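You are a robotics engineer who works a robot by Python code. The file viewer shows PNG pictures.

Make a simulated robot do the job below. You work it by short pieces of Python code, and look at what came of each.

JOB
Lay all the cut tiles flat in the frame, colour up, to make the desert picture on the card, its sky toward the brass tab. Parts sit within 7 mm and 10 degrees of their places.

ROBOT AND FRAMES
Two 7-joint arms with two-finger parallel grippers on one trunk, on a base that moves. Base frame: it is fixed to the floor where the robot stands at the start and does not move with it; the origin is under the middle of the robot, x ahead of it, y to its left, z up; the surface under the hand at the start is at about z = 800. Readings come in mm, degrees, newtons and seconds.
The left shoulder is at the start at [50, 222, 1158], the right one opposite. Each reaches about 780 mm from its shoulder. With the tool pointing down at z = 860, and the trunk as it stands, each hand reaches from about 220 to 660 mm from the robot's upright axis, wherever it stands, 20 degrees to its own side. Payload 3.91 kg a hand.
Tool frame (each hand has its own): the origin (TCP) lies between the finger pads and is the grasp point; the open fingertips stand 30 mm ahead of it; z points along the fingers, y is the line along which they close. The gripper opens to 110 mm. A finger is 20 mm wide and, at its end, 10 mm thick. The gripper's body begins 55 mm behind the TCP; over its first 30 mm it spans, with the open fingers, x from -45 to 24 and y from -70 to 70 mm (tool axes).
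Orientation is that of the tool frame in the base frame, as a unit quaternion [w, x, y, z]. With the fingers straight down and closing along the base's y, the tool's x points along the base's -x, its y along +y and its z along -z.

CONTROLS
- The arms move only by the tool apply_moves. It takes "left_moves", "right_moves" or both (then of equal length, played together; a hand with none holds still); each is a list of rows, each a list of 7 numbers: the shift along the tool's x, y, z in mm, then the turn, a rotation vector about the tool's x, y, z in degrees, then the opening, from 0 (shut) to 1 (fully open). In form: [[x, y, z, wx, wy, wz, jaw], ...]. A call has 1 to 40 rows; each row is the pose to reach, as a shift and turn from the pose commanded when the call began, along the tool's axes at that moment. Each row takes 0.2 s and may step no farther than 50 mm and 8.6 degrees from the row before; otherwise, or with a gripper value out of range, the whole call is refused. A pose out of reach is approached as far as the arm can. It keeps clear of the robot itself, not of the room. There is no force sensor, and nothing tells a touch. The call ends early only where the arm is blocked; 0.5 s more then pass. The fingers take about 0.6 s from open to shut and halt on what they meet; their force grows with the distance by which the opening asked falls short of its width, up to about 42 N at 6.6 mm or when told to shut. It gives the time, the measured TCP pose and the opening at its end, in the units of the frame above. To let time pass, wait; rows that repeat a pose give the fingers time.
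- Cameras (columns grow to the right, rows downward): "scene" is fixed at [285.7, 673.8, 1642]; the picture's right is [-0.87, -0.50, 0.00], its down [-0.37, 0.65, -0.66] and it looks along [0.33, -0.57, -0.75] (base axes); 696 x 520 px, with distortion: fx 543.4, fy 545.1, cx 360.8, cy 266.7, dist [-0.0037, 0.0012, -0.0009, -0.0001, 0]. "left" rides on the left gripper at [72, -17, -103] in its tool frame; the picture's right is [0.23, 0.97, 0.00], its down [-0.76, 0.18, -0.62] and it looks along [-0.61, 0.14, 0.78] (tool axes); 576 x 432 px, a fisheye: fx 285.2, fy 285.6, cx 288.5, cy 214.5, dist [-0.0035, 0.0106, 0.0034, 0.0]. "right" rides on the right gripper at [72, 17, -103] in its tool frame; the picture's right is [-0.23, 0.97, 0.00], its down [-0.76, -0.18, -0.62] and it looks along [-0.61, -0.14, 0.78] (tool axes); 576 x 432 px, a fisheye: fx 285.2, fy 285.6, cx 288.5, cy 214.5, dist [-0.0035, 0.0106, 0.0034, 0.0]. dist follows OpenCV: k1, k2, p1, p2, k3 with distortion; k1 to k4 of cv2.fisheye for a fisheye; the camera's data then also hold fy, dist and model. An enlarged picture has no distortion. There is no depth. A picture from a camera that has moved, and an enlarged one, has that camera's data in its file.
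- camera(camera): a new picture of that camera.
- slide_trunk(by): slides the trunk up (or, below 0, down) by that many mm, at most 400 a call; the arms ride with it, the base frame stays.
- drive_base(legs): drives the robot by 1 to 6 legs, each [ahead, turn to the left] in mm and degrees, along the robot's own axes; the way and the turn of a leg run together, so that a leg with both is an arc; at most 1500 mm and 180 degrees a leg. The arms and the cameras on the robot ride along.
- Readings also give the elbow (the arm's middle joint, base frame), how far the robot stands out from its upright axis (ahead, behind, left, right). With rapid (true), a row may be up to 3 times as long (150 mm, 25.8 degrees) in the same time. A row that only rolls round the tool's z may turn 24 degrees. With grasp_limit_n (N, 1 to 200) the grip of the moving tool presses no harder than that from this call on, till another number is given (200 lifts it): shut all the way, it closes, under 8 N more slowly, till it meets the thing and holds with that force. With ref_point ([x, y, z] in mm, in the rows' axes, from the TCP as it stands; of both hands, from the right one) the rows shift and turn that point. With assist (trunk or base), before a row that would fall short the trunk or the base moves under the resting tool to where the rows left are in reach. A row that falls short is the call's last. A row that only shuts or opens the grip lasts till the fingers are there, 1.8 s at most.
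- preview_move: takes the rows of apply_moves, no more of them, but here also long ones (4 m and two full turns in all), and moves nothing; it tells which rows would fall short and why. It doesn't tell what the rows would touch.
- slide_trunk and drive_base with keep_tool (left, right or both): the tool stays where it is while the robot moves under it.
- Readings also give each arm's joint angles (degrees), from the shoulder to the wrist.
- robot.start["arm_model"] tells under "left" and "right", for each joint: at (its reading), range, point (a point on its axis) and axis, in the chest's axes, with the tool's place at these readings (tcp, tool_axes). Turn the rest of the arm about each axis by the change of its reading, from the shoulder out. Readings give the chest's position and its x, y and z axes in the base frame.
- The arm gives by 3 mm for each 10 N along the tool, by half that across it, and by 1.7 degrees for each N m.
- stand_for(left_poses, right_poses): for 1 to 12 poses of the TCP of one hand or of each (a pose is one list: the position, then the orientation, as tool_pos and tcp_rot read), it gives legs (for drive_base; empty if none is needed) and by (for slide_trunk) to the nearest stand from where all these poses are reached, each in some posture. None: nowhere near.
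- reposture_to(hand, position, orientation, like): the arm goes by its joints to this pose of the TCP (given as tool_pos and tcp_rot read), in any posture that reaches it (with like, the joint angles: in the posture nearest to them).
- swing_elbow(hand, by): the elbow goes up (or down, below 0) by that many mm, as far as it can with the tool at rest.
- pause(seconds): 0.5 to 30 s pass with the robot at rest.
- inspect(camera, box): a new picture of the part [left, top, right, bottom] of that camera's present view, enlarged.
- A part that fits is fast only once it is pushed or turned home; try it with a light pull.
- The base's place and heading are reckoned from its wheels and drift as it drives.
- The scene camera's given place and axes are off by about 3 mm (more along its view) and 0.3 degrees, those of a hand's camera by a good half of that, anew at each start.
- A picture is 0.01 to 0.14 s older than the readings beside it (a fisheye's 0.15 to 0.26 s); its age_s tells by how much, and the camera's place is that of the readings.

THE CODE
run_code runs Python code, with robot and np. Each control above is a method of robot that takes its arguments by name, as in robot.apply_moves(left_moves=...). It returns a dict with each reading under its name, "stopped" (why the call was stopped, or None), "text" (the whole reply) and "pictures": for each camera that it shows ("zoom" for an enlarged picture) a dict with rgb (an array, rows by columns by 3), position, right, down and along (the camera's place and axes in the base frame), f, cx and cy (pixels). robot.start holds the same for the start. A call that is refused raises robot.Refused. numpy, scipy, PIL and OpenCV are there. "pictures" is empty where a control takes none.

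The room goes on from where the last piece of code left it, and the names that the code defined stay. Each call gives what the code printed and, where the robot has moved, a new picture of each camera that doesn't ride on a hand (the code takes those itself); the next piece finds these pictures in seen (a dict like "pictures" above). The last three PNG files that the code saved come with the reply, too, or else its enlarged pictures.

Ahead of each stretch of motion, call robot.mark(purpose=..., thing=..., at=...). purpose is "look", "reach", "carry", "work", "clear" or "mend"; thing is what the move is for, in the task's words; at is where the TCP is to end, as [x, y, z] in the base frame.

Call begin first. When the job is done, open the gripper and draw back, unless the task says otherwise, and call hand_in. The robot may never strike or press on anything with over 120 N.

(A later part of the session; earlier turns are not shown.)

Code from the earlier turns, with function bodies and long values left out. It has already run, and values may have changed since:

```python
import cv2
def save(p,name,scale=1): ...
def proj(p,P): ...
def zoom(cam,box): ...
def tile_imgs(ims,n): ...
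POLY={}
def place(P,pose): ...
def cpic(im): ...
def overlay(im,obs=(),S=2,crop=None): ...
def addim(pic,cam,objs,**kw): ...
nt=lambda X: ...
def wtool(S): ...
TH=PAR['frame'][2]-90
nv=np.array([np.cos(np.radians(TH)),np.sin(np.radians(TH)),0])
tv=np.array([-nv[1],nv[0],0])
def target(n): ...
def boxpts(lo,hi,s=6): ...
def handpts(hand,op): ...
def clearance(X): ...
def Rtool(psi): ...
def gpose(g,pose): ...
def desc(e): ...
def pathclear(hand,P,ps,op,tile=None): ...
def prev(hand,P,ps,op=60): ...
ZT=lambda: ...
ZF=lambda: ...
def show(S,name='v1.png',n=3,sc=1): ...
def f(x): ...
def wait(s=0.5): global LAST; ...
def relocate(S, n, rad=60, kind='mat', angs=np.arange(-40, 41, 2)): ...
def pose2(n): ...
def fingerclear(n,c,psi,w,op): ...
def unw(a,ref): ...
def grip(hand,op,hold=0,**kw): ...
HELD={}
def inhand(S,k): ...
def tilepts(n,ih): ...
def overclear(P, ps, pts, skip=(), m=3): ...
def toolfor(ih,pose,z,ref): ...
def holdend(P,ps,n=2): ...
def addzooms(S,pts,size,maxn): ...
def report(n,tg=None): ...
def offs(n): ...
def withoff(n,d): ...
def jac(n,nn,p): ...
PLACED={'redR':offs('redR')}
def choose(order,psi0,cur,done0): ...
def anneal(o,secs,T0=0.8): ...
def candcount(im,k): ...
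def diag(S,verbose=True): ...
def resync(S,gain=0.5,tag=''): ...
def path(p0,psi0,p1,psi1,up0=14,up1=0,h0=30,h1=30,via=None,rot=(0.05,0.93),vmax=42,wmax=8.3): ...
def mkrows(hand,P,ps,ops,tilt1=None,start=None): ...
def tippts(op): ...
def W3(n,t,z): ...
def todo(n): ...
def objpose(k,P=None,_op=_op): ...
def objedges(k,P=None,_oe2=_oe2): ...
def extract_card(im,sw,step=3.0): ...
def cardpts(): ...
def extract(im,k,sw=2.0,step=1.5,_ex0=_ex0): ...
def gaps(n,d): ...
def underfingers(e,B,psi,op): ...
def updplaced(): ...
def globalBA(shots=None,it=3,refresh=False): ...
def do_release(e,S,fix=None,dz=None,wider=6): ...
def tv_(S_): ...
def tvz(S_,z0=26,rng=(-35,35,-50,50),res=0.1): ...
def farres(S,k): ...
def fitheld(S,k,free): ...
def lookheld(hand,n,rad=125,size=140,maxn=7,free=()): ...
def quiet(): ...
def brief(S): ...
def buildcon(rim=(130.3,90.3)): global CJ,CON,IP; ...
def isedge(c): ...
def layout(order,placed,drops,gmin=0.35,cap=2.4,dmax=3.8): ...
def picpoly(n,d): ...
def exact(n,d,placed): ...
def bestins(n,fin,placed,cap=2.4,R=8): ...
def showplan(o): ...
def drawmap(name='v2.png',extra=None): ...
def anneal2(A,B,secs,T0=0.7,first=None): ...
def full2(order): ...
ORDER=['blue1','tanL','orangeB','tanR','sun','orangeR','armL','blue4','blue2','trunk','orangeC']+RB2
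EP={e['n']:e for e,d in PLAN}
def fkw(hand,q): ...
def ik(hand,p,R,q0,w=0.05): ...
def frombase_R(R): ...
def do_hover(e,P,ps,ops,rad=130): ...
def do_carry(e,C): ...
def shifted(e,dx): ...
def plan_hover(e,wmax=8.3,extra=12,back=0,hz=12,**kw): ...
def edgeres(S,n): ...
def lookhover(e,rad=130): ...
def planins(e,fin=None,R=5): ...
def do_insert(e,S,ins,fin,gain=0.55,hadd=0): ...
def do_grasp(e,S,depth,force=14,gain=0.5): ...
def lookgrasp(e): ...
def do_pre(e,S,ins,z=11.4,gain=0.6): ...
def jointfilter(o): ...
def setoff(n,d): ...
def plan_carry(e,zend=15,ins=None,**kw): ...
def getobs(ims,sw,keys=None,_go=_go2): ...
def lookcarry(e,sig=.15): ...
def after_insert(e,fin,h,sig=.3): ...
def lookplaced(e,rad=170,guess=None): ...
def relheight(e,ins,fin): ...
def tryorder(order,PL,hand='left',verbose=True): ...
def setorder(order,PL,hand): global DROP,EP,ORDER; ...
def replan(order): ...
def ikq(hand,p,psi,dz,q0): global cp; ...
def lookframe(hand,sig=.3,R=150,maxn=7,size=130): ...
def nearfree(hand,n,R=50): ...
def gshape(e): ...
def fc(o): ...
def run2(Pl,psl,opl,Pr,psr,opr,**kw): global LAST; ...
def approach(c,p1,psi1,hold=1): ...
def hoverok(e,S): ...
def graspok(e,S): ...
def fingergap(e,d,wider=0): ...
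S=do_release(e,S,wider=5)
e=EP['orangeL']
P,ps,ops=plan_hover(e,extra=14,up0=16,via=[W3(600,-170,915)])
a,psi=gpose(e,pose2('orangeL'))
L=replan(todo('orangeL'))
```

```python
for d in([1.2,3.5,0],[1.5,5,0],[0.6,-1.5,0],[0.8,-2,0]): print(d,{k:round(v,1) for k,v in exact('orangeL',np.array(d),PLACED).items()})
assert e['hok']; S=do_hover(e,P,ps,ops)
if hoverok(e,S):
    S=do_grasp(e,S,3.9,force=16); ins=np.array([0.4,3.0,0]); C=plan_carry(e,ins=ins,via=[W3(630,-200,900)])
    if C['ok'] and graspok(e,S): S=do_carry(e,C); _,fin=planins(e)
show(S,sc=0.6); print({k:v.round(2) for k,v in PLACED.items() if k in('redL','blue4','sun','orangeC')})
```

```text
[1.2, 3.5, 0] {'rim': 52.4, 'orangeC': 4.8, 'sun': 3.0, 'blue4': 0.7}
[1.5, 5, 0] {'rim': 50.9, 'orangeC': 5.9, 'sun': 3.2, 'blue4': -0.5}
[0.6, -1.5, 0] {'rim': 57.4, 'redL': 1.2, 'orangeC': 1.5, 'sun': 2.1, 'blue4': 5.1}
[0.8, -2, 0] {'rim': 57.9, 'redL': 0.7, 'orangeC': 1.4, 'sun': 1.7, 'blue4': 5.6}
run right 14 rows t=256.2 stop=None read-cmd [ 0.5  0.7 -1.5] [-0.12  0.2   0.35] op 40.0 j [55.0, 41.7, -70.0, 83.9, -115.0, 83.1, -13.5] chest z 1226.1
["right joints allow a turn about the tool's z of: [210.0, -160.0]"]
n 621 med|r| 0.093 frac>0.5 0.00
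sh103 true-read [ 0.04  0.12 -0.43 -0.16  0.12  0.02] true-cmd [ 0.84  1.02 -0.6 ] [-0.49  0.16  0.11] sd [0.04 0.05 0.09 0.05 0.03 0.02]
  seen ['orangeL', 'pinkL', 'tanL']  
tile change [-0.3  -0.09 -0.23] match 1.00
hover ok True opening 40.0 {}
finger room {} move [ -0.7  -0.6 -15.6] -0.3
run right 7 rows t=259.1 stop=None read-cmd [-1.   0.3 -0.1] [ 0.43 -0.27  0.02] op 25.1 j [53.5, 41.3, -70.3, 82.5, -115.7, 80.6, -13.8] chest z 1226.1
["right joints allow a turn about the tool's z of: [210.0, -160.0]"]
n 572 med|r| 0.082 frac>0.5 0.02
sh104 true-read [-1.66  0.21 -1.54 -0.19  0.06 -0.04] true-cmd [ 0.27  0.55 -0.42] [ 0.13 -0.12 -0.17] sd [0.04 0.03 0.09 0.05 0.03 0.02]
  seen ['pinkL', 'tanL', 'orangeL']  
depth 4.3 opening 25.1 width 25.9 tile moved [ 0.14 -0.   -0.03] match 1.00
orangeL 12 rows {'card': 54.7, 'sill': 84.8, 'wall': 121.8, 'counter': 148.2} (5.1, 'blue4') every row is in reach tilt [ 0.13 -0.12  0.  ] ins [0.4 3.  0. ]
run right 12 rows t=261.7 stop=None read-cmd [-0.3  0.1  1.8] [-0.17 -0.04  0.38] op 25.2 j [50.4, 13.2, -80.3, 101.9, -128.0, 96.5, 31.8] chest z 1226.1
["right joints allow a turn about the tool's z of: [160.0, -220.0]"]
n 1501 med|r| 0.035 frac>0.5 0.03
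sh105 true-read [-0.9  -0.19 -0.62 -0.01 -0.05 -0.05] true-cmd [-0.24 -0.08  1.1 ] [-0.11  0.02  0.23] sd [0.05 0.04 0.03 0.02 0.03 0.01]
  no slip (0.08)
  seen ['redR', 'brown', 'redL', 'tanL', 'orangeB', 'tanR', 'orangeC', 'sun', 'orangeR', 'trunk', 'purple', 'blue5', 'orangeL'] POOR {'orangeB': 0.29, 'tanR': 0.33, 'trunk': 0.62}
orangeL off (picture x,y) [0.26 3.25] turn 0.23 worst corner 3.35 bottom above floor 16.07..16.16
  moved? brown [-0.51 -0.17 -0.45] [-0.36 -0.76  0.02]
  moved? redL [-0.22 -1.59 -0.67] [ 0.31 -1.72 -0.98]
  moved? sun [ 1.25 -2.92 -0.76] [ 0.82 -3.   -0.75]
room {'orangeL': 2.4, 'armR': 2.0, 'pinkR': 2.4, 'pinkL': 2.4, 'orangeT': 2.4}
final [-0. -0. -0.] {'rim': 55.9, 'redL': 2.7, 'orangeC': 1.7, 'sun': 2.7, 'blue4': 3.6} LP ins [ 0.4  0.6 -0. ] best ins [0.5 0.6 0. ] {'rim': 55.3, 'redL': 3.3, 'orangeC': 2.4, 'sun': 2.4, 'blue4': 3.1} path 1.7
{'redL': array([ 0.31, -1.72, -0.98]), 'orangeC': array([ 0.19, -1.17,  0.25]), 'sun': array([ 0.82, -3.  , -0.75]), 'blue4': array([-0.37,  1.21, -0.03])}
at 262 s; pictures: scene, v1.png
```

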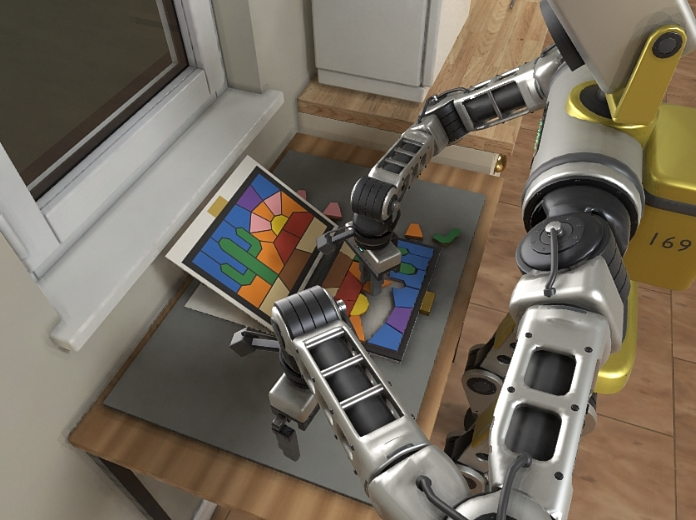

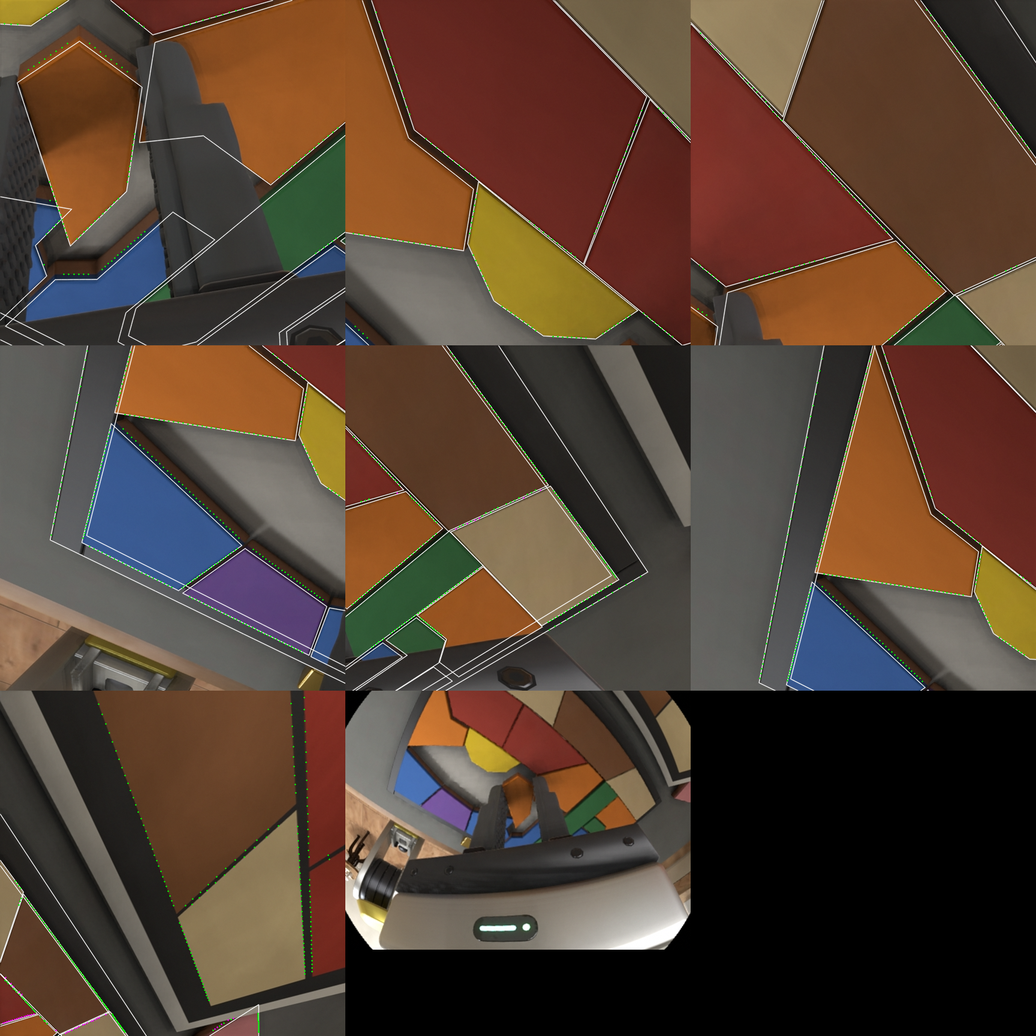

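```python
ins=np.array([0.5,0.8,0]); S=do_pre(e,S,ins,z=11.8)
if min(exact('orangeL',offs('orangeL'),PLACED).values())>1.3:
    S=do_insert(e,S,ins,[0.6,-1.4,0],gain=0.7)
brief(S)
```

```text
run right 5 rows t=263.2 stop=None read-cmd [ 0.3  0.1 -0.6] [-0.07  0.02 -0.19] op 25.2 j [50.2, 13.2, -80.4, 101.0, -128.3, 95.9, 31.6] chest z 1226.1
["right joints allow a turn about the tool's z of: [170.0, -220.0]"]
n 1427 med|r| 0.038 frac>0.5 0.05
sh106 true-read [ 0.31 -0.46  0.58 -0.05  0.07  0.02] true-cmd [ 0.38 -0.25  0.26] [-0.11  0.03 -0.28] sd [0.05 0.04 0.03 0.02 0.03 0.01]
  no slip (0.09)
  seen ['redR', 'brown', 'redL', 'tanL', 'orangeC', 'sun', 'orangeR', 'trunk', 'purple', 'blue5', 'orangeL'] POOR {'brown': 0.69}
orangeL off (picture x,y) [0.17 0.53] turn -0.28 worst corner 0.68 bottom above floor 12.03..12.12
error to ins [-0.33 -0.27 -0.28] {'rim': 55.3, 'redL': 3.3, 'orangeC': 2.0, 'sun': 2.8, 'blue4': 3.0}
insert [0.5 0.8 0. ] {'rim': 55.1, 'redL': 3.6, 'orangeC': 2.5, 'sun': 2.5, 'blue4': 2.8} final [ 0.6 -1.4  0. ] height 6.2 ['orangeC', 'redL']
run right 9 rows t=265.1 stop=None read-cmd [ 1.  -0.7  0.8] [-0.07  0.02 -0.19] op 25.2 j [50.0, 13.1, -80.6, 100.1, -128.6, 95.1, 31.1] chest z 1226.1
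["right joints allow a turn about the tool's z of: [170.0, -220.0]"]
n 1324 med|r| 0.039 frac>0.5 0.06
sh107 true-read [-0.72 -1.59 -0.05 -0.1  -0.08  0.07] true-cmd [-0.28 -0.04  1.11] [-0.08  0.   -0.27] sd [0.06 0.04 0.03 0.02 0.03 0.01]
  no slip (0.12)
  seen ['redR', 'brown', 'redL', 'tanL', 'orangeC', 'sun', 'orangeR', 'trunk', 'purple', 'blue5', 'orangeL']  
orangeL off (picture x,y) [ 0.59 -1.09] turn -0.27 worst corner 1.32 bottom above floor 7.34..7.40
  moved? tanR [-1.26 -1.01  0.07] [-1.26 -1.3  -0.4 ]
error to aim [-0.01  0.31 -0.27] gaps {'rim': 56.9, 'redL': 1.7, 'orangeC': 1.4, 'sun': 1.9, 'blue4': 4.6}
at 265 s; pictures: scene, v1.png
```

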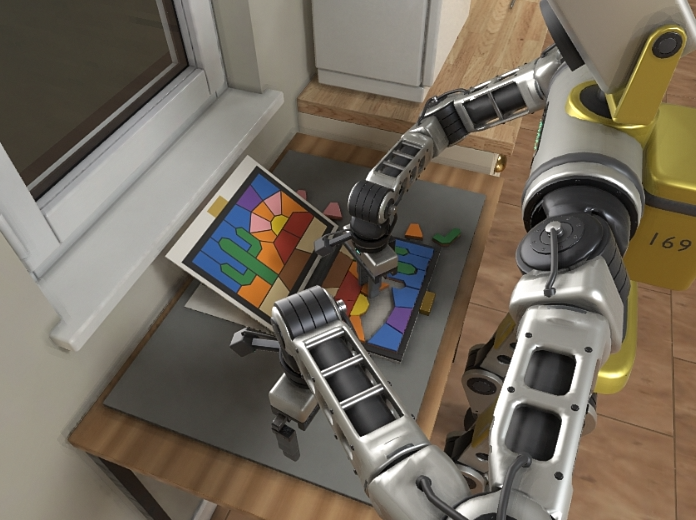

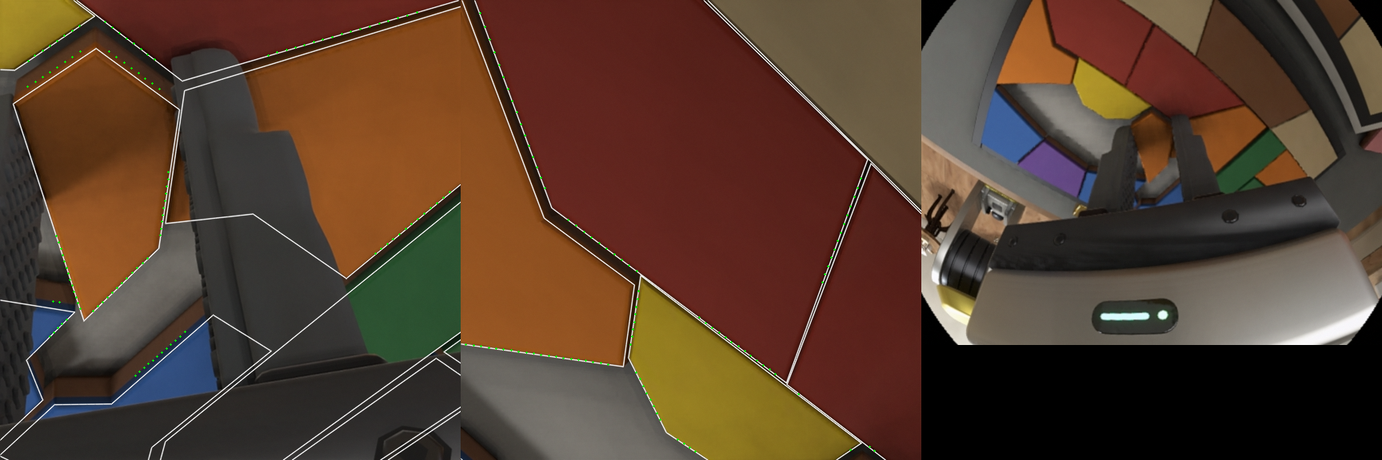

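```python
S=do_release(e,S,fix=[0.7,-1.2,0],dz=-1.0); brief(S)
e=EP['armR']; print(desc(e),gshape(e)); P,ps,ops=plan_hover(e,extra=14,up0=13,h0=18,h1=16,hz=11)
L=replan(todo('armR')); print(L['armR'],bestins('armR',L['armR'][0],PLACED,R=3))
```

```text
run right 5 rows t=266.4 stop=None read-cmd [-1.  -0.3 -0.6] [ 0.52 -0.2   0.42] op 31.9 j [49.9, 13.4, -80.7, 100.3, -128.8, 94.6, 30.8] chest z 1226.1
["right joints allow a turn about the tool's z of: [170.0, -220.0]"]
n 1399 med|r| 0.030 frac>0.5 0.01
sh108 true-read [ 0.42 -0.72  0.43  0.01 -0.01  0.02] true-cmd [-0.35  0.06 -0.07] [ 0.41 -0.11  0.29] sd [0.05 0.04 0.03 0.02 0.03 0.01]
  seen ['redR', 'brown', 'redL', 'tanL', 'tanR', 'orangeC', 'sun', 'orangeR', 'trunk', 'purple', 'blue5', 'orangeL'] POOR {'brown': 0.48}
orangeL off (picture x,y) [ 0.95 -1.16] turn 0.01 worst corner 1.50 bottom above floor -0.00..0.00
  moved? brown [-0.29 -0.75  0.18] [-0.85 -0.73  0.15]
  moved? tanR [-1.26 -1.3  -0.4 ] [-1.23 -1.11 -0.05]
gaps {'rim': 57.0, 'redL': 1.6, 'orangeC': 1.8, 'sun': 1.5, 'blue4': 4.8} match 1.00
armR a0 f1 par w19 off8 psi 69>-0 j -25>-97 D219 cl {} near {} nb ['blue3', 'blue4', 'orangeL', 'pinkL'] [[-20.1, -9.4], [14.2, -9.4], [14.2, -27.4], [32.9, -27.4], [32.9, -2.3], [21.3, 9.4], [-20.1, 9.4], [-27.6, 0.0]]
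armR 10 rows {'card': 98.8, 'sill': 226.6, 'wall': 263.6, 'counter': 194.6} (12.9, 'armR') every row is in reach
room {'armR': 2.0, 'pinkR': 2.4, 'pinkL': 2.4, 'orangeT': 2.4}
(array([-0.94795549, -0.        , -0.        ]), array([-0.94795549, -0.        , -0.        ]), np.float64(1.9668165997379197)) (array([-0.96688667, -0.004914  ,  0.3916034 ]), 2.072250676407601, 1.967352956204806)
at 266 s; pictures: scene, v1.png
```

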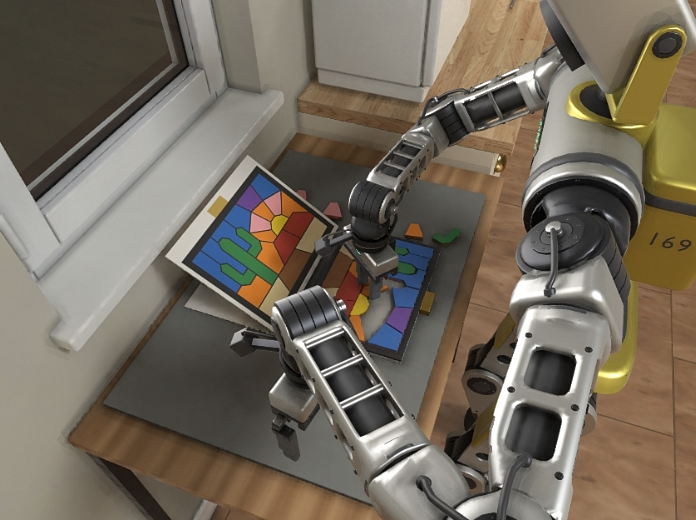

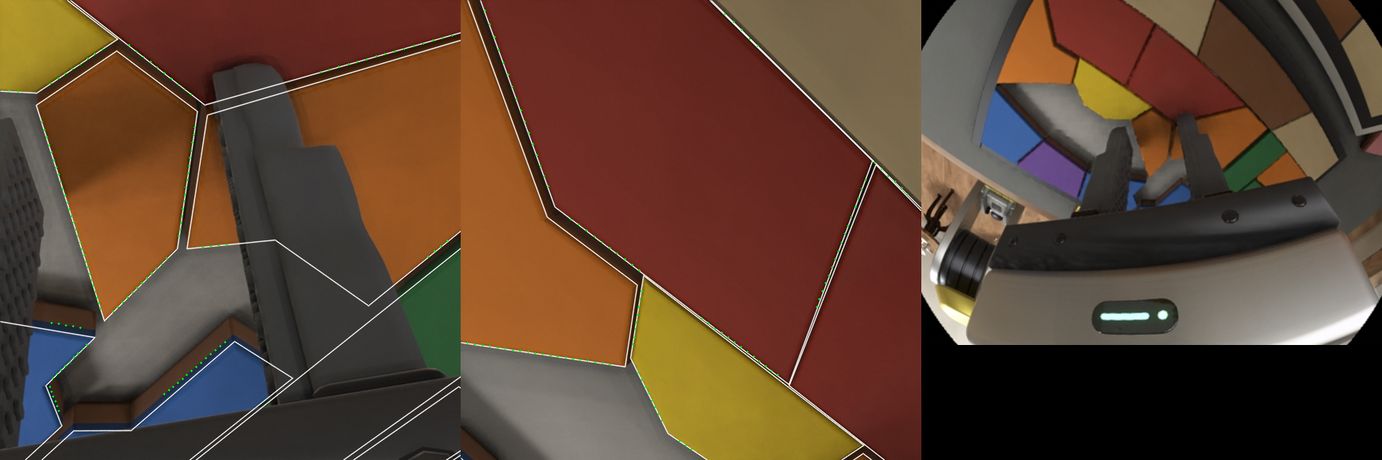

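```python
assert e['hok']; S=do_hover(e,P,ps,ops)
if hoverok(e,S):
    S=do_grasp(e,S,3.8); C=plan_carry(e,up0=14,h0=np.array([0,0,18.])+nv*8,h1=22)
    if C['ok'] and graspok(e,S): S=do_carry(e,C); ins,fin=planins(e)
show(S,sc=0.6); print({k:v.round(2) for k,v in PLACED.items() if k in('blue3','blue4','trunk','orangeC','orangeL')})
```

```text
run right 10 rows t=268.6 stop=None read-cmd [-1.2 -1.5 -3.7] [ 0.16 -0.02  0.54] op 31.9 j [40.2, 61.5, -86.2, 138.7, -135.8, 81.7, 10.9] chest z 1225.4
["right joints allow a turn about the tool's z of: [210.0, -210.0]"]
n 436 med|r| 0.027 frac>0.5 0.00
sh109 true-read [-0.55 -0.98 -0.14  0.07  0.17 -0.05] true-cmd [-0.43 -2.43 -3.1 ] [0.22 0.23 0.23] sd [0.07 0.06 0.08 0.11 0.07 0.04]
  seen ['orangeT', 'armR', 'blue1']  
tile change [ 0.03 -0.04 -0.03] match 1.00
hover ok True opening 31.9 {}
finger room {} move [  0.2   1.2 -13.3] -0.2
run right 7 rows t=271.9 stop=None read-cmd [ 1.2  1.3 -0.9] [ 0.04 -0.41  0.09] op 18.2 j [39.0, 60.0, -86.8, 136.6, -138.3, 81.0, 11.6] chest z 1225.4
["right joints allow a turn about the tool's z of: [210.0, -210.0]"]
n 329 med|r| 0.038 frac>0.5 0.00
sh110 true-read [ 0.58 -1.12 -1.09 -0.03  0.36 -0.04] true-cmd [ 1.26  0.72 -0.78] [ 0.05 -0.18 -0.23] sd [0.06 0.04 0.1  0.1  0.08 0.04]
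  seen ['orangeT', 'blue1', 'armR']  
depth 4.6 opening 18.2 width 18.6 tile moved [ 1.16 -0.38 -0.09] match 1.00
room {'armR': 2.0, 'pinkR': 2.4, 'pinkL': 2.4, 'orangeT': 2.4}
armR 13 rows {'card': 125.6, 'sill': 253.8, 'wall': 290.8, 'counter': 194.4} (6.1, 'trunk') every row is in reach tilt [-0.15 -0.11  0.  ] ins [-1.  -0.   0.4]
run right 13 rows t=274.7 stop=None read-cmd [ 0.5  0.3 -0.4] [ 0.18 -0.23  0.39] op 18.2 j [45.0, 19.7, -78.3, 112.0, -131.6, 99.6, 83.6] chest z 1226.8
["right joints allow a turn about the tool's z of: [110.0, -280.0]"]
n 1722 med|r| 0.058 frac>0.5 0.03
sh111 true-read [ 0.78  1.71  0.13 -0.07  0.12  0.09] true-cmd [-0.38 -0.07 -0.03] [ 0.17 -0.1   0.35] sd [0.05 0.06 0.03 0.02 0.03 0.02]
  no slip (0.18)
  seen ['orangeT', 'redR', 'brown', 'redL', 'blue1', 'orangeB', 'tanR', 'armL', 'orangeC', 'sun', 'orangeR', 'blue2', 'trunk', 'blue3', 'purple', 'blue5', 'orangeL', 'armR'] POOR {'brown': 0.59}
armR off (picture x,y) [-0.83  0.27] turn 0.74 worst corner 1.33 bottom above floor 14.89..15.04
  moved? redL [ 0.44 -1.73 -0.81] [ 0.03 -1.81 -0.9 ]
room {'armR': 2.0, 'pinkR': 2.4, 'pinkL': 2.4, 'orangeT': 2.4}
final [-1. -0. -0.] {'rim': 29.4, 'orangeC': 2.4, 'blue4': 2.0, 'trunk': 2.0, 'blue3': 2.1, 'orangeL': 3.1} LP ins [-1. -0. -0.] best ins [-1.  -0.1  0.5] {'rim': 29.4, 'orangeC': 2.3, 'blue4': 2.1, 'trunk': 2.1, 'blue3': 2.1, 'orangeL': 3.0} path 2.0
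{'orangeC': array([ 0.21, -1.16,  0.28]), 'blue4': array([-0.22,  1.18, -0.03]), 'trunk': array([-1.77, -2.31,  0.16]), 'blue3': array([-2.04,  0.88, -0.37]), 'orangeL': array([ 0.85, -1.19,  0.02])}
at 275 s; pictures: scene, v1.png
```

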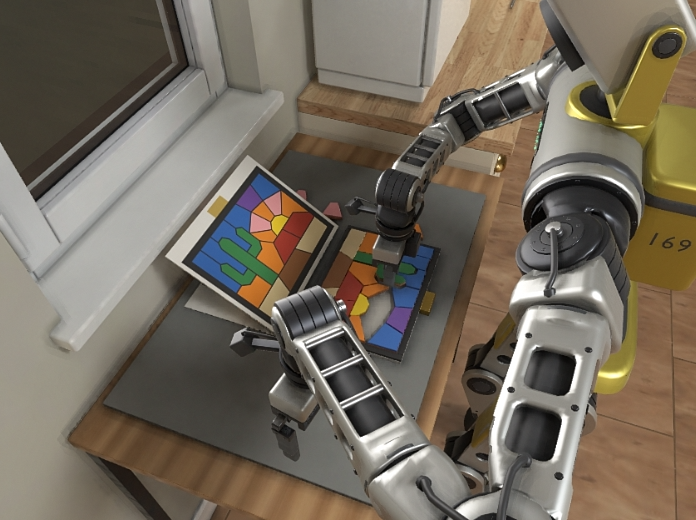

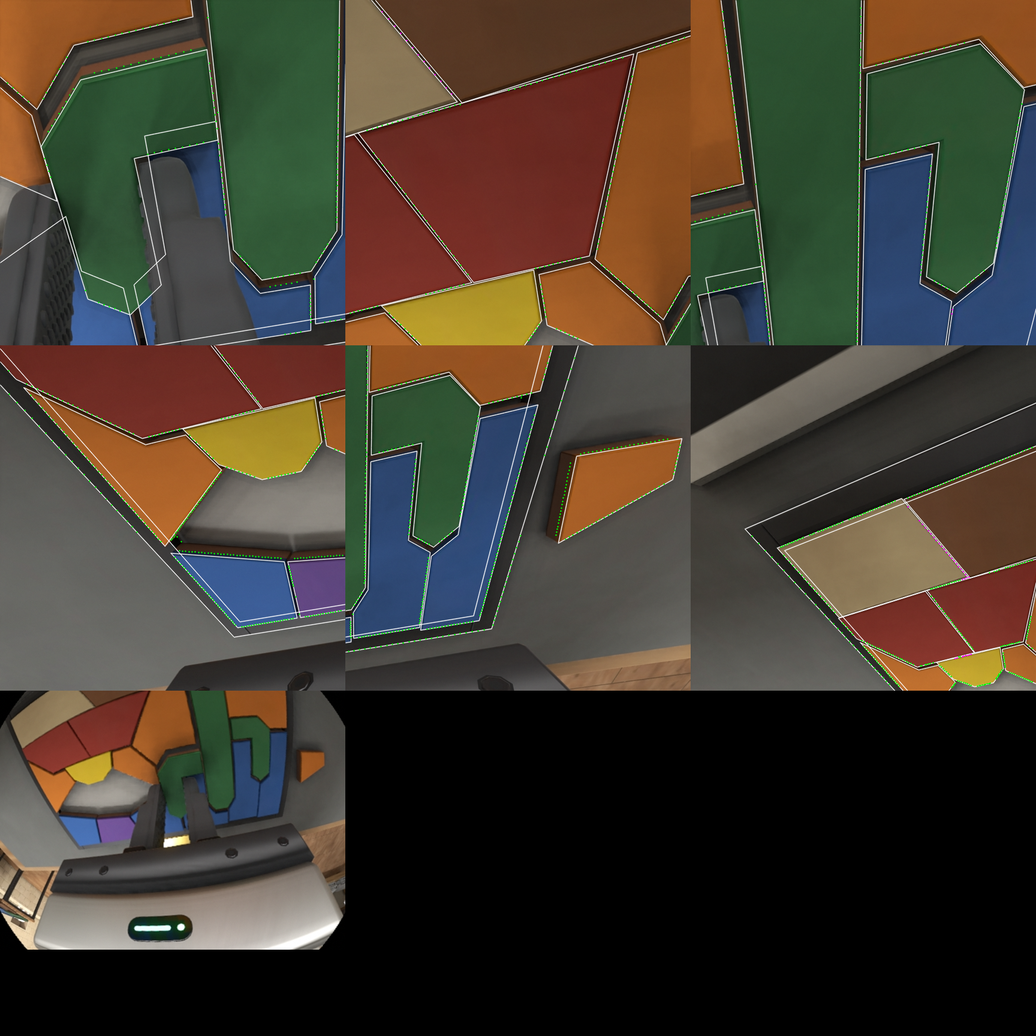

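```python
ins=np.array([-1.1,-0.1,0.35]); S=do_pre(e,S,ins,z=11.7)
if min(exact('armR',offs('armR'),PLACED).values())>1.3:
    S=do_insert(e,S,ins,ins,gain=0.7)
brief(S)
```

```text
run right 5 rows t=276.3 stop=None read-cmd [0.4 0.1 0.5] [ 0.18 -0.23 -0.02] op 18.2 j [44.8, 19.7, -78.3, 111.6, -131.9, 99.2, 83.7] chest z 1226.8
["right joints allow a turn about the tool's z of: [110.0, -280.0]"]
n 1710 med|r| 0.056 frac>0.5 0.03
sh112 true-read [-0.81  0.07 -0.75 -0.01  0.01  0.04] true-cmd [0.41 0.42 1.05] [ 0.24 -0.08 -0.11] sd [0.04 0.05 0.03 0.02 0.03 0.02]
  no slip (0.14)
  seen ['orangeT', 'redR', 'brown', 'redL', 'blue1', 'orangeB', 'tanR', 'armL', 'orangeC', 'sun', 'orangeR', 'blue2', 'trunk', 'blue3', 'purple', 'blue5', 'orangeL', 'armR'] POOR {'brown': 0.58}
armR off (picture x,y) [-0.63 -0.64] turn 0.24 worst corner 0.99 bottom above floor 12.67..12.83
error to ins [ 0.47 -0.54 -0.11] {'rim': 30.0, 'orangeC': 1.8, 'blue4': 1.7, 'trunk': 2.6, 'blue3': 2.7, 'orangeL': 2.6}
insert [-1.1 -0.1  0.4] {'rim': 29.4, 'orangeC': 2.3, 'blue4': 2.2, 'trunk': 2.1, 'blue3': 2.2, 'orangeL': 3.0} final [-1.1 -0.1  0.4] height 6.5 ['blue3', 'blue4', 'orangeL']
run right 7 rows t=277.8 stop=None read-cmd [ 0.1 -0.3 -0.1] [ 0.18 -0.23 -0.02] op 18.2 j [44.3, 19.9, -78.7, 111.2, -132.4, 98.4, 83.4] chest z 1226.8
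["right joints allow a turn about the tool's z of: [110.0, -280.0]"]
n 1596 med|r| 0.057 frac>0.5 0.02
sh113 true-read [ 0.2  -0.29 -0.36  0.05  0.01 -0.03] true-cmd [-0.07 -0.57  0.48] [ 0.3  -0.08 -0.16] sd [0.05 0.06 0.03 0.02 0.03 0.02]
  no slip (0.19)
  seen ['orangeT', 'redR', 'brown', 'redL', 'blue1', 'orangeB', 'tanR', 'armL', 'orangeC', 'sun', 'orangeR', 'blue2', 'trunk', 'blue3', 'purple', 'blue5', 'orangeL', 'armR'] POOR {'redR': 0.65}
armR off (picture x,y) [-1.49 -0.  ] turn 0.19 worst corner 1.61 bottom above floor 6.82..7.02
error to aim [-0.39  0.1  -0.16] gaps {'rim': 29.3, 'orangeC': 2.4, 'blue4': 2.6, 'trunk': 1.9, 'blue3': 2.1, 'orangeL': 3.2}
at 278 s; pictures: scene, v1.png
```

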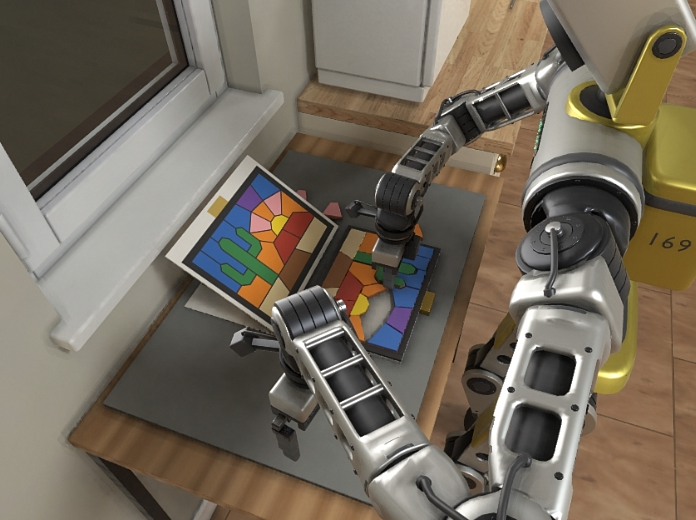

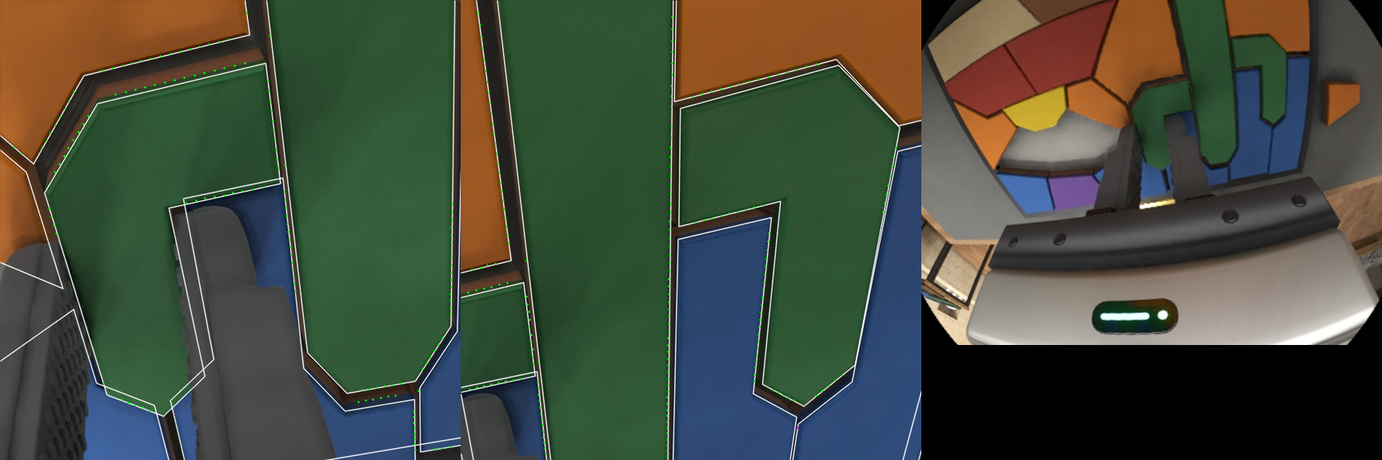

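```python
S=do_release(e,S); brief(S)
e=EP['pinkR']; print(desc(e),gshape(e)); a,psi=gpose(e,pose2('pinkR')); print(np.round(nt(np.r_[a,0])),np.round([nt(np.r_[v,0]) for v in place(POLY['pinkR'],pose2('pinkR'))]).tolist())
for dx in(0,2,4):
    e2=shifted(e,dx); a2,_=gpose(e2,pose2('pinkR'))
    for dz in(0,16): print(dx,dz,pathclear('right',[np.r_[a2,ZT()+26+dz]],[psi],52))
hp=handpts('right',52)@Rtool(psi).T+np.r_[a,ZT()+26]; d=[clearance(x[None])['card'] for x in hp]; i=int(np.argmin(d)); print(handpts('right',52)[i],np.round(nt(hp[i])))
```

```text
run right 2 rows t=278.6 stop=None read-cmd [ 0.5 -0.  -0.3] [-0.21  0.24  0.16] op 25.2 j [44.4, 19.8, -78.6, 110.8, -131.9, 98.6, 83.2] chest z 1226.8
["right joints allow a turn about the tool's z of: [110.0, -280.0]"]
n 1872 med|r| 0.060 frac>0.5 0.01
sh114 true-read [-0.3  -0.44 -0.77  0.2   0.04 -0.03] true-cmd [ 0.31 -0.58  0.33] [ 0.02  0.35 -0.16] sd [0.04 0.05 0.03 0.02 0.03 0.02]
  seen ['orangeT', 'redR', 'brown', 'redL', 'blue1', 'orangeB', 'tanR', 'armL', 'orangeC', 'sun', 'orangeR', 'blue2', 'trunk', 'purple', 'blue5', 'orangeL', 'armR'] POOR {'redR': 0.56}
armR off (picture x,y) [-1.74 -0.  ] turn -0.71 worst corner 2.07 bottom above floor -0.01..-0.00
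  moved? redL [-0.3  -1.78 -0.94] [-0.47 -1.57 -0.64]
gaps {'rim': 29.4, 'orangeC': 2.3, 'blue4': 2.4, 'trunk': 1.4, 'blue3': 1.8, 'orangeL': 3.3} match 1.00
pinkR a120 f-1 vtx w39 off3 psi -104>-60 j -128>-156 D546 cl {'card': 10} near {} nb ['blue5', 'orangeR', 'orangeT', 'purple'] [[25.8, 4.8], [19.1, 19.6], [-38.0, 19.6], [-2.9, -19.6]]
[ 835. -218.    0.] [[833.0, -245.0, 0.0], [850.0, -242.0, 0.0], [864.0, -184.0, 0.0], [816.0, -210.0, 0.0]]
0 0 {'card': 10.4, 'sill': 28.5, 'wall': 63.2, 'counter': 154.6}
0 16 {'card': 16.4, 'sill': 26.2, 'wall': 63.2, 'counter': 160.4}
2 0 {'card': 12.3, 'sill': 28.9, 'wall': 63.6, 'counter': 152.8}
2 16 {'card': 18.1, 'sill': 26.6, 'wall': 63.6, 'counter': 158.6}
4 0 {'card': 14.2, 'sill': 29.4, 'wall': 64.1, 'counter': 150.9}
4 16 {'card': 19.8, 'sill': 27.1, 'wall': 64.1, 'counter': 156.8}
[-46. -18. -72.] [ 863. -177.  921.]
at 279 s; pictures: scene, v1.png
```

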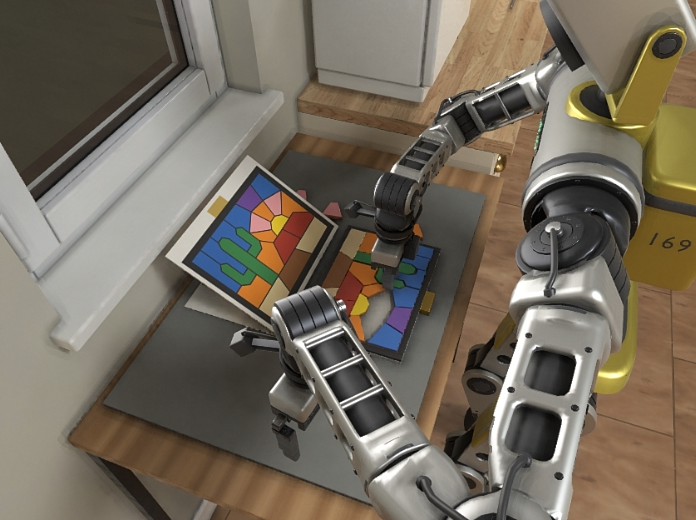

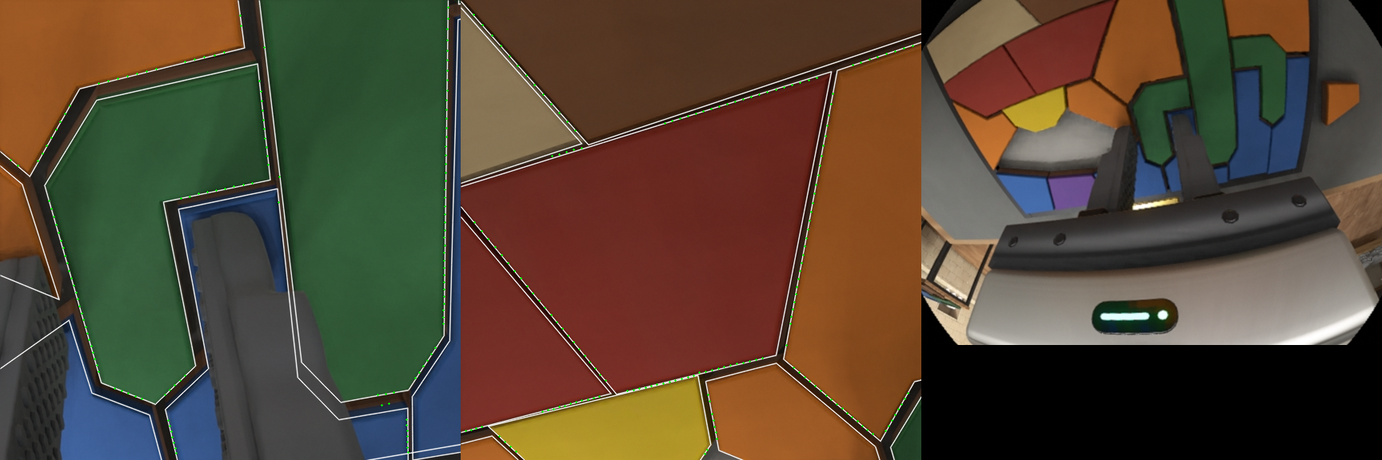

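```python
e=shifted(EP['pinkR'],2); EP['pinkR']=e
P,ps,ops=plan_hover(e,extra=14,up0=13,via=[W3(590,-230,915),W3(700,-320,900)],h1=-nv*25-tv*22+np.array([0,0,16.]),rot=(0.04,0.85),hz=12)
for p_,a_,o_ in list(zip(P,ps,ops))[::2]: print(np.round(nt(p_)),round(a_-TH),pathclear('right',[p_],[a_],o_))
a,psi=gpose(e,pose2('pinkR')); a2,psi2=gpose(e,target('pinkR'))
Pq=np.array([np.r_[a,ZT()+25],W3(640,-250,890),np.r_[a2,ZF()+42]]); print(prev('right',np.r_[P[::3],Pq],np.r_[ps[::3],[e['psi'],e['psi'],e['psi2']]])['text'])
```

```text
pinkR 19 rows {'card': 18.1, 'sill': 26.6, 'wall': 63.6, 'counter': 139.3} (12.0, 'pinkR') every row is in reach
[566. -44. 878.] 0 {'card': 149.0, 'sill': 253.8, 'wall': 290.8, 'counter': 365.4}
[578. -93. 895.] -10 {'card': 139.0, 'sill': 243.3, 'wall': 280.3, 'counter': 316.7}
[ 598. -141.  901.] -26 {'card': 117.6, 'sill': 232.1, 'wall': 269.1, 'counter': 260.6}
[ 621. -182.  902.] -43 {'card': 93.1, 'sill': 223.8, 'wall': 260.8, 'counter': 209.9}
[ 651. -216.  901.] -59 {'card': 77.8, 'sill': 209.4, 'wall': 246.4, 'counter': 173.0}
[ 689. -242.  897.] -75 {'card': 71.2, 'sill': 171.9, 'wall': 208.9, 'counter': 149.6}
[ 738. -254.  890.] -92 {'card': 77.4, 'sill': 126.7, 'wall': 163.7, 'counter': 140.3}
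[ 784. -248.  881.] -104 {'card': 62.8, 'sill': 77.0, 'wall': 114.0, 'counter': 141.8}
[ 830. -224.  867.] -104 {'card': 23.8, 'sill': 31.1, 'wall': 68.1, 'counter': 156.2}
[ 834. -220.  865.] -104 {'card': 18.1, 'sill': 26.6, 'wall': 63.6, 'counter': 158.6}
every row is in reach
at 279 s; pictures: scene
```

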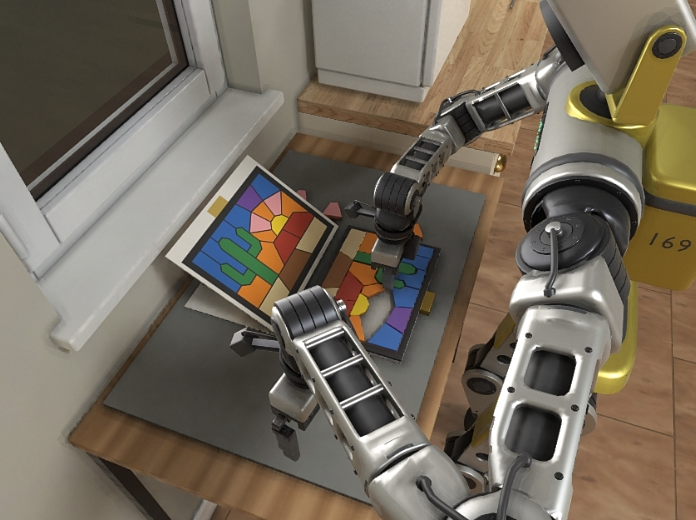

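```python
assert e['hok']; S=do_hover(e,P,ps,ops); ok=hoverok(e,S)
z=zoom('scene',[220,90,400,225]); save(tile_imgs([overlay(i,S['ob'],1) for i in S['ims'][:2]]+[S['full']['rgb'],z['rgb']],2),'v1.png',0.8)
```

```text
run right 19 rows t=282.8 stop=None read-cmd [-1.3  1.1  1.2] [-0.33  0.01  0.2 ] op 52.5 j [56.9, 17.0, -52.2, 50.1, -130.8, 88.0, 126.7] chest z 1226.8
["right joints allow a turn about the tool's z of: [50.0, -300.0]"]
n 192 med|r| 0.037 frac>0.5 0.00
sh115 true-read [ 0.19  0.68  0.3  -0.11  0.03 -0.18] true-cmd [-0.69  1.93  0.13] [-0.41 -0.03  0.  ] sd [0.13 0.18 0.2  0.12 0.1  0.08]
  seen ['pinkL', 'pinkR']  
tile change [-0.57  0.19 -0.03] match 0.91
hover ok True opening 52.5 {}
at 283 s; pictures: scene, v1.png
```

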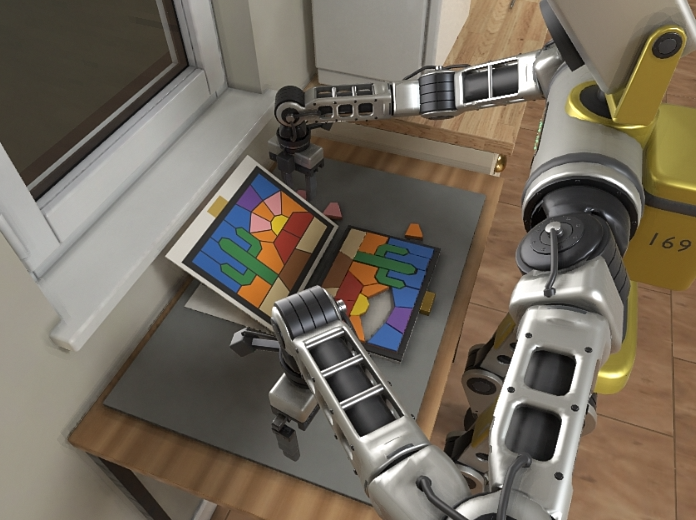

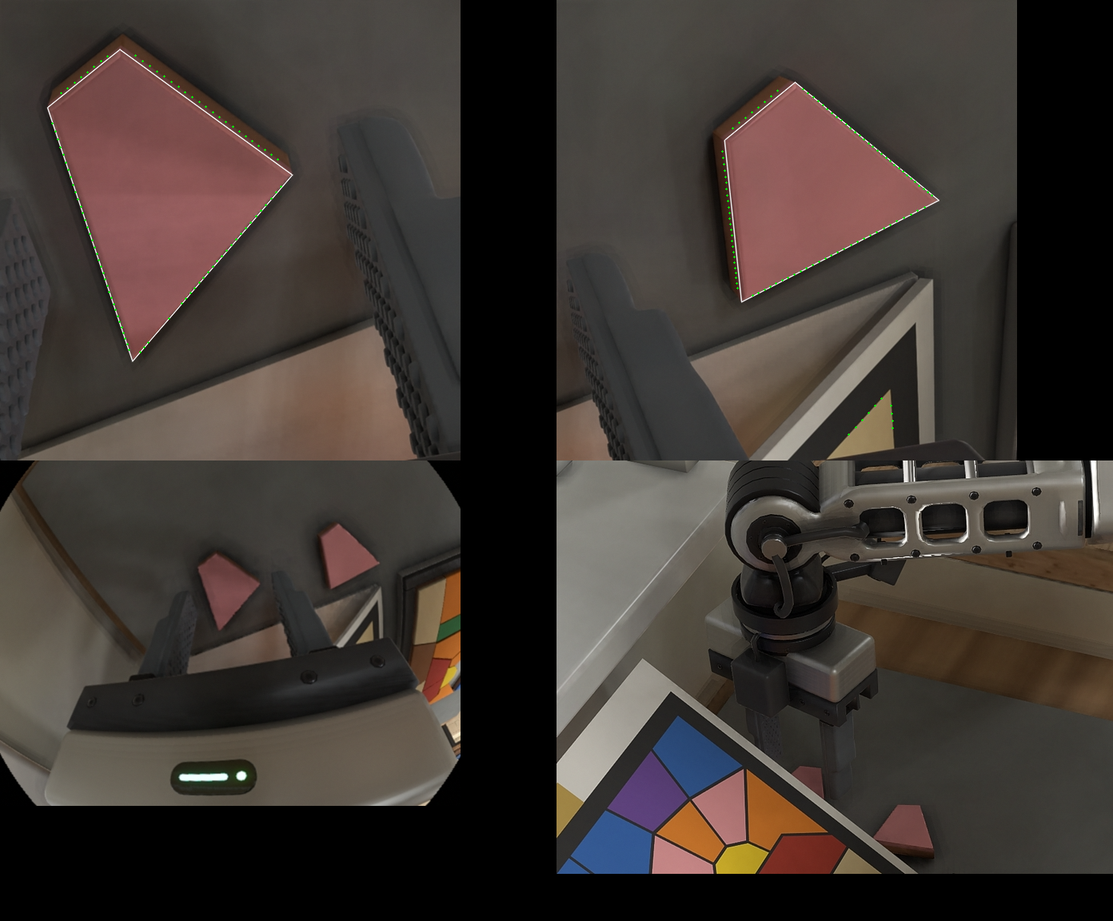

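```python
z=zoom('scene',[245,120,335,205]); im=addim(z,'scene',[]); pc=cpic(im); img=np.clip(z['rgb'].astype(float)*1.8,0,255).astype(np.uint8).copy(); p,R=wtool(S)
def drawbox(lo,hi,col):
    import itertools
    V=np.array(list(itertools.product(*zip(lo,hi))),float); u=proj(pc,V@R.T+p)
    for i in range(8):
        for j in range(i):
            if (V[i]!=V[j]).sum()==1: cv2.line(img,tuple(int(v) for v in u[i]),tuple(int(v) for v in u[j]),col,1)
drawbox([-46,-30,-122],[-24,30,-72],(0,255,0)); drawbox([-24,-53,-105],[24,53,-55],(255,255,0))
u=proj(pc,np.array([W3(722,-168,817),W3(920,-168,955)])); cv2.line(img,tuple(int(v) for v in u[0]),tuple(int(v) for v in u[1]),(255,0,0),1)
save(img,'v1.png',1.5)
```

```text
at 283 s; pictures: v1.png
```

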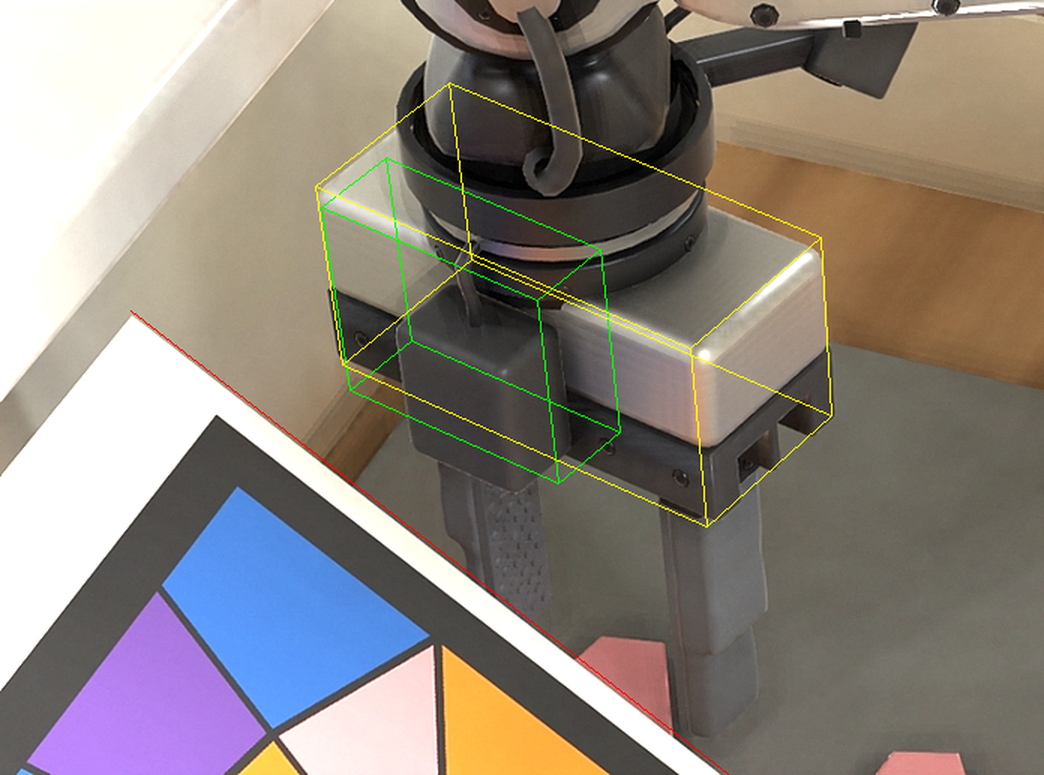

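```python
_hp=handpts
def handpts(hand,op,_hp=_hp): return np.r_[_hp(hand,op),boxpts([-46,-18,-100],[-24,18,-60])]
S=do_grasp(e,S,4.0,force=16); print(graspok(e,S)); brief(S)
L=replan(todo('pinkR')); print(L['pinkR']); 
for d in([-3,0,0],[-5,0,0],[-7,0,0],[0.8,0,0],[1.5,0,0]): print(d,{k:round(v,1) for k,v in exact('pinkR',np.array(d,float),PLACED).items()})
ins=np.array([-3.,0.2,0]); C=plan_carry(e,ins=ins,up0=9,h0=-nv*22-tv*18+np.array([0,0,26.]),via=[W3(690,-300,905),W3(570,-170,905)],rot=(0.15,0.9))
for p_,a_ in list(zip(C['P'],C['ps']))[::2]: print(np.round(nt(p_)),round(a_-TH),pathclear('right',[p_],[a_],40,tilepts('pinkR',HELD['right'])))
```

```text
finger room {} move [ -0.2  -0.8 -16.1] -0.0
run right 7 rows t=285.6 stop=None read-cmd [-0.   0.8  0.8] [-0.25 -0.23  0.23] op 38.2 j [56.0, 16.4, -52.6, 47.9, -131.2, 85.3, 125.8] chest z 1226.8
["right joints allow a turn about the tool's z of: [50.0, -300.0]"]
n 154 med|r| 0.082 frac>0.5 0.07
sh116 true-read [-3.11  3.51 -3.66  0.01 -0.41 -0.05] true-cmd [-3.62  3.72 -3.89] [-0.14 -0.63  0.14] sd [0.12 0.2  0.22 0.14 0.11 0.11]
  seen ['pinkL', 'pinkR'] POOR {'pinkR': 0.66}
depth 7.8 opening 38.2 width 39.0 tile moved [-3.9   0.35  1.87] match 0.66
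False
room {'pinkR': 2.4, 'pinkL': 2.4, 'orangeT': 2.4}
(array([ 0.39551755, -0.        , -0.        ]), array([-0.69884146,  0.02621341, -0.        ]), np.float64(2.4))
[-3, 0, 0] {'rim': 5.1, 'sun': 1.8, 'orangeR': 3.5, 'purple': 2.8, 'blue5': 3.1}
[-5, 0, 0] {'rim': 7.1, 'sun': 0.6, 'orangeR': 4.5, 'purple': 3.1, 'blue5': 3.8}
[-7, 0, 0] {'rim': 9.1, 'sun': -0.5, 'orangeR': 5.5, 'purple': 3.3, 'blue5': 4.4}
[0.8, 0, 0] {'rim': 1.3, 'sun': 4.0, 'orangeR': 1.6, 'purple': 3.3, 'blue5': 2.0}
[1.5, 0, 0] {'rim': 0.6, 'sun': 4.4, 'orangeR': 1.3, 'purple': 3.8, 'blue5': 1.7}
pinkR 15 rows {'card': 13.1, 'sill': 31.4, 'wall': 68.4, 'counter': 150.2} (6.0, 'sun') every row is in reach tilt [ 0.32 -0.56  0.  ] ins [-3.   0.2  0. ]
[ 830. -220.  859.] -104 {'card': 13.1, 'sill': 31.4, 'wall': 68.4, 'counter': 156.1}
[ 762. -238.  884.] -103 {'card': 38.3, 'sill': 99.2, 'wall': 136.2, 'counter': 151.2}
[ 686. -211.  895.] -94 {'card': 46.8, 'sill': 177.5, 'wall': 214.5, 'counter': 178.9}
[ 630. -150.  898.] -83 {'card': 79.1, 'sill': 232.2, 'wall': 269.2, 'counter': 229.5}
[594. -76. 895.] -72 {'card': 107.9, 'sill': 266.4, 'wall': 303.4, 'counter': 294.2}
[572.   3. 887.] -63 {'card': 125.1, 'sill': 287.6, 'wall': 324.6, 'counter': 368.4}
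[566.  54. 874.] -62 {'card': 127.7, 'sill': 294.0, 'wall': 331.0, 'counter': 415.9}
[566.  58. 869.] -62 {'card': 126.9, 'sill': 294.1, 'wall': 331.1, 'counter': 418.5}
at 286 s; pictures: scene, v1.png
```

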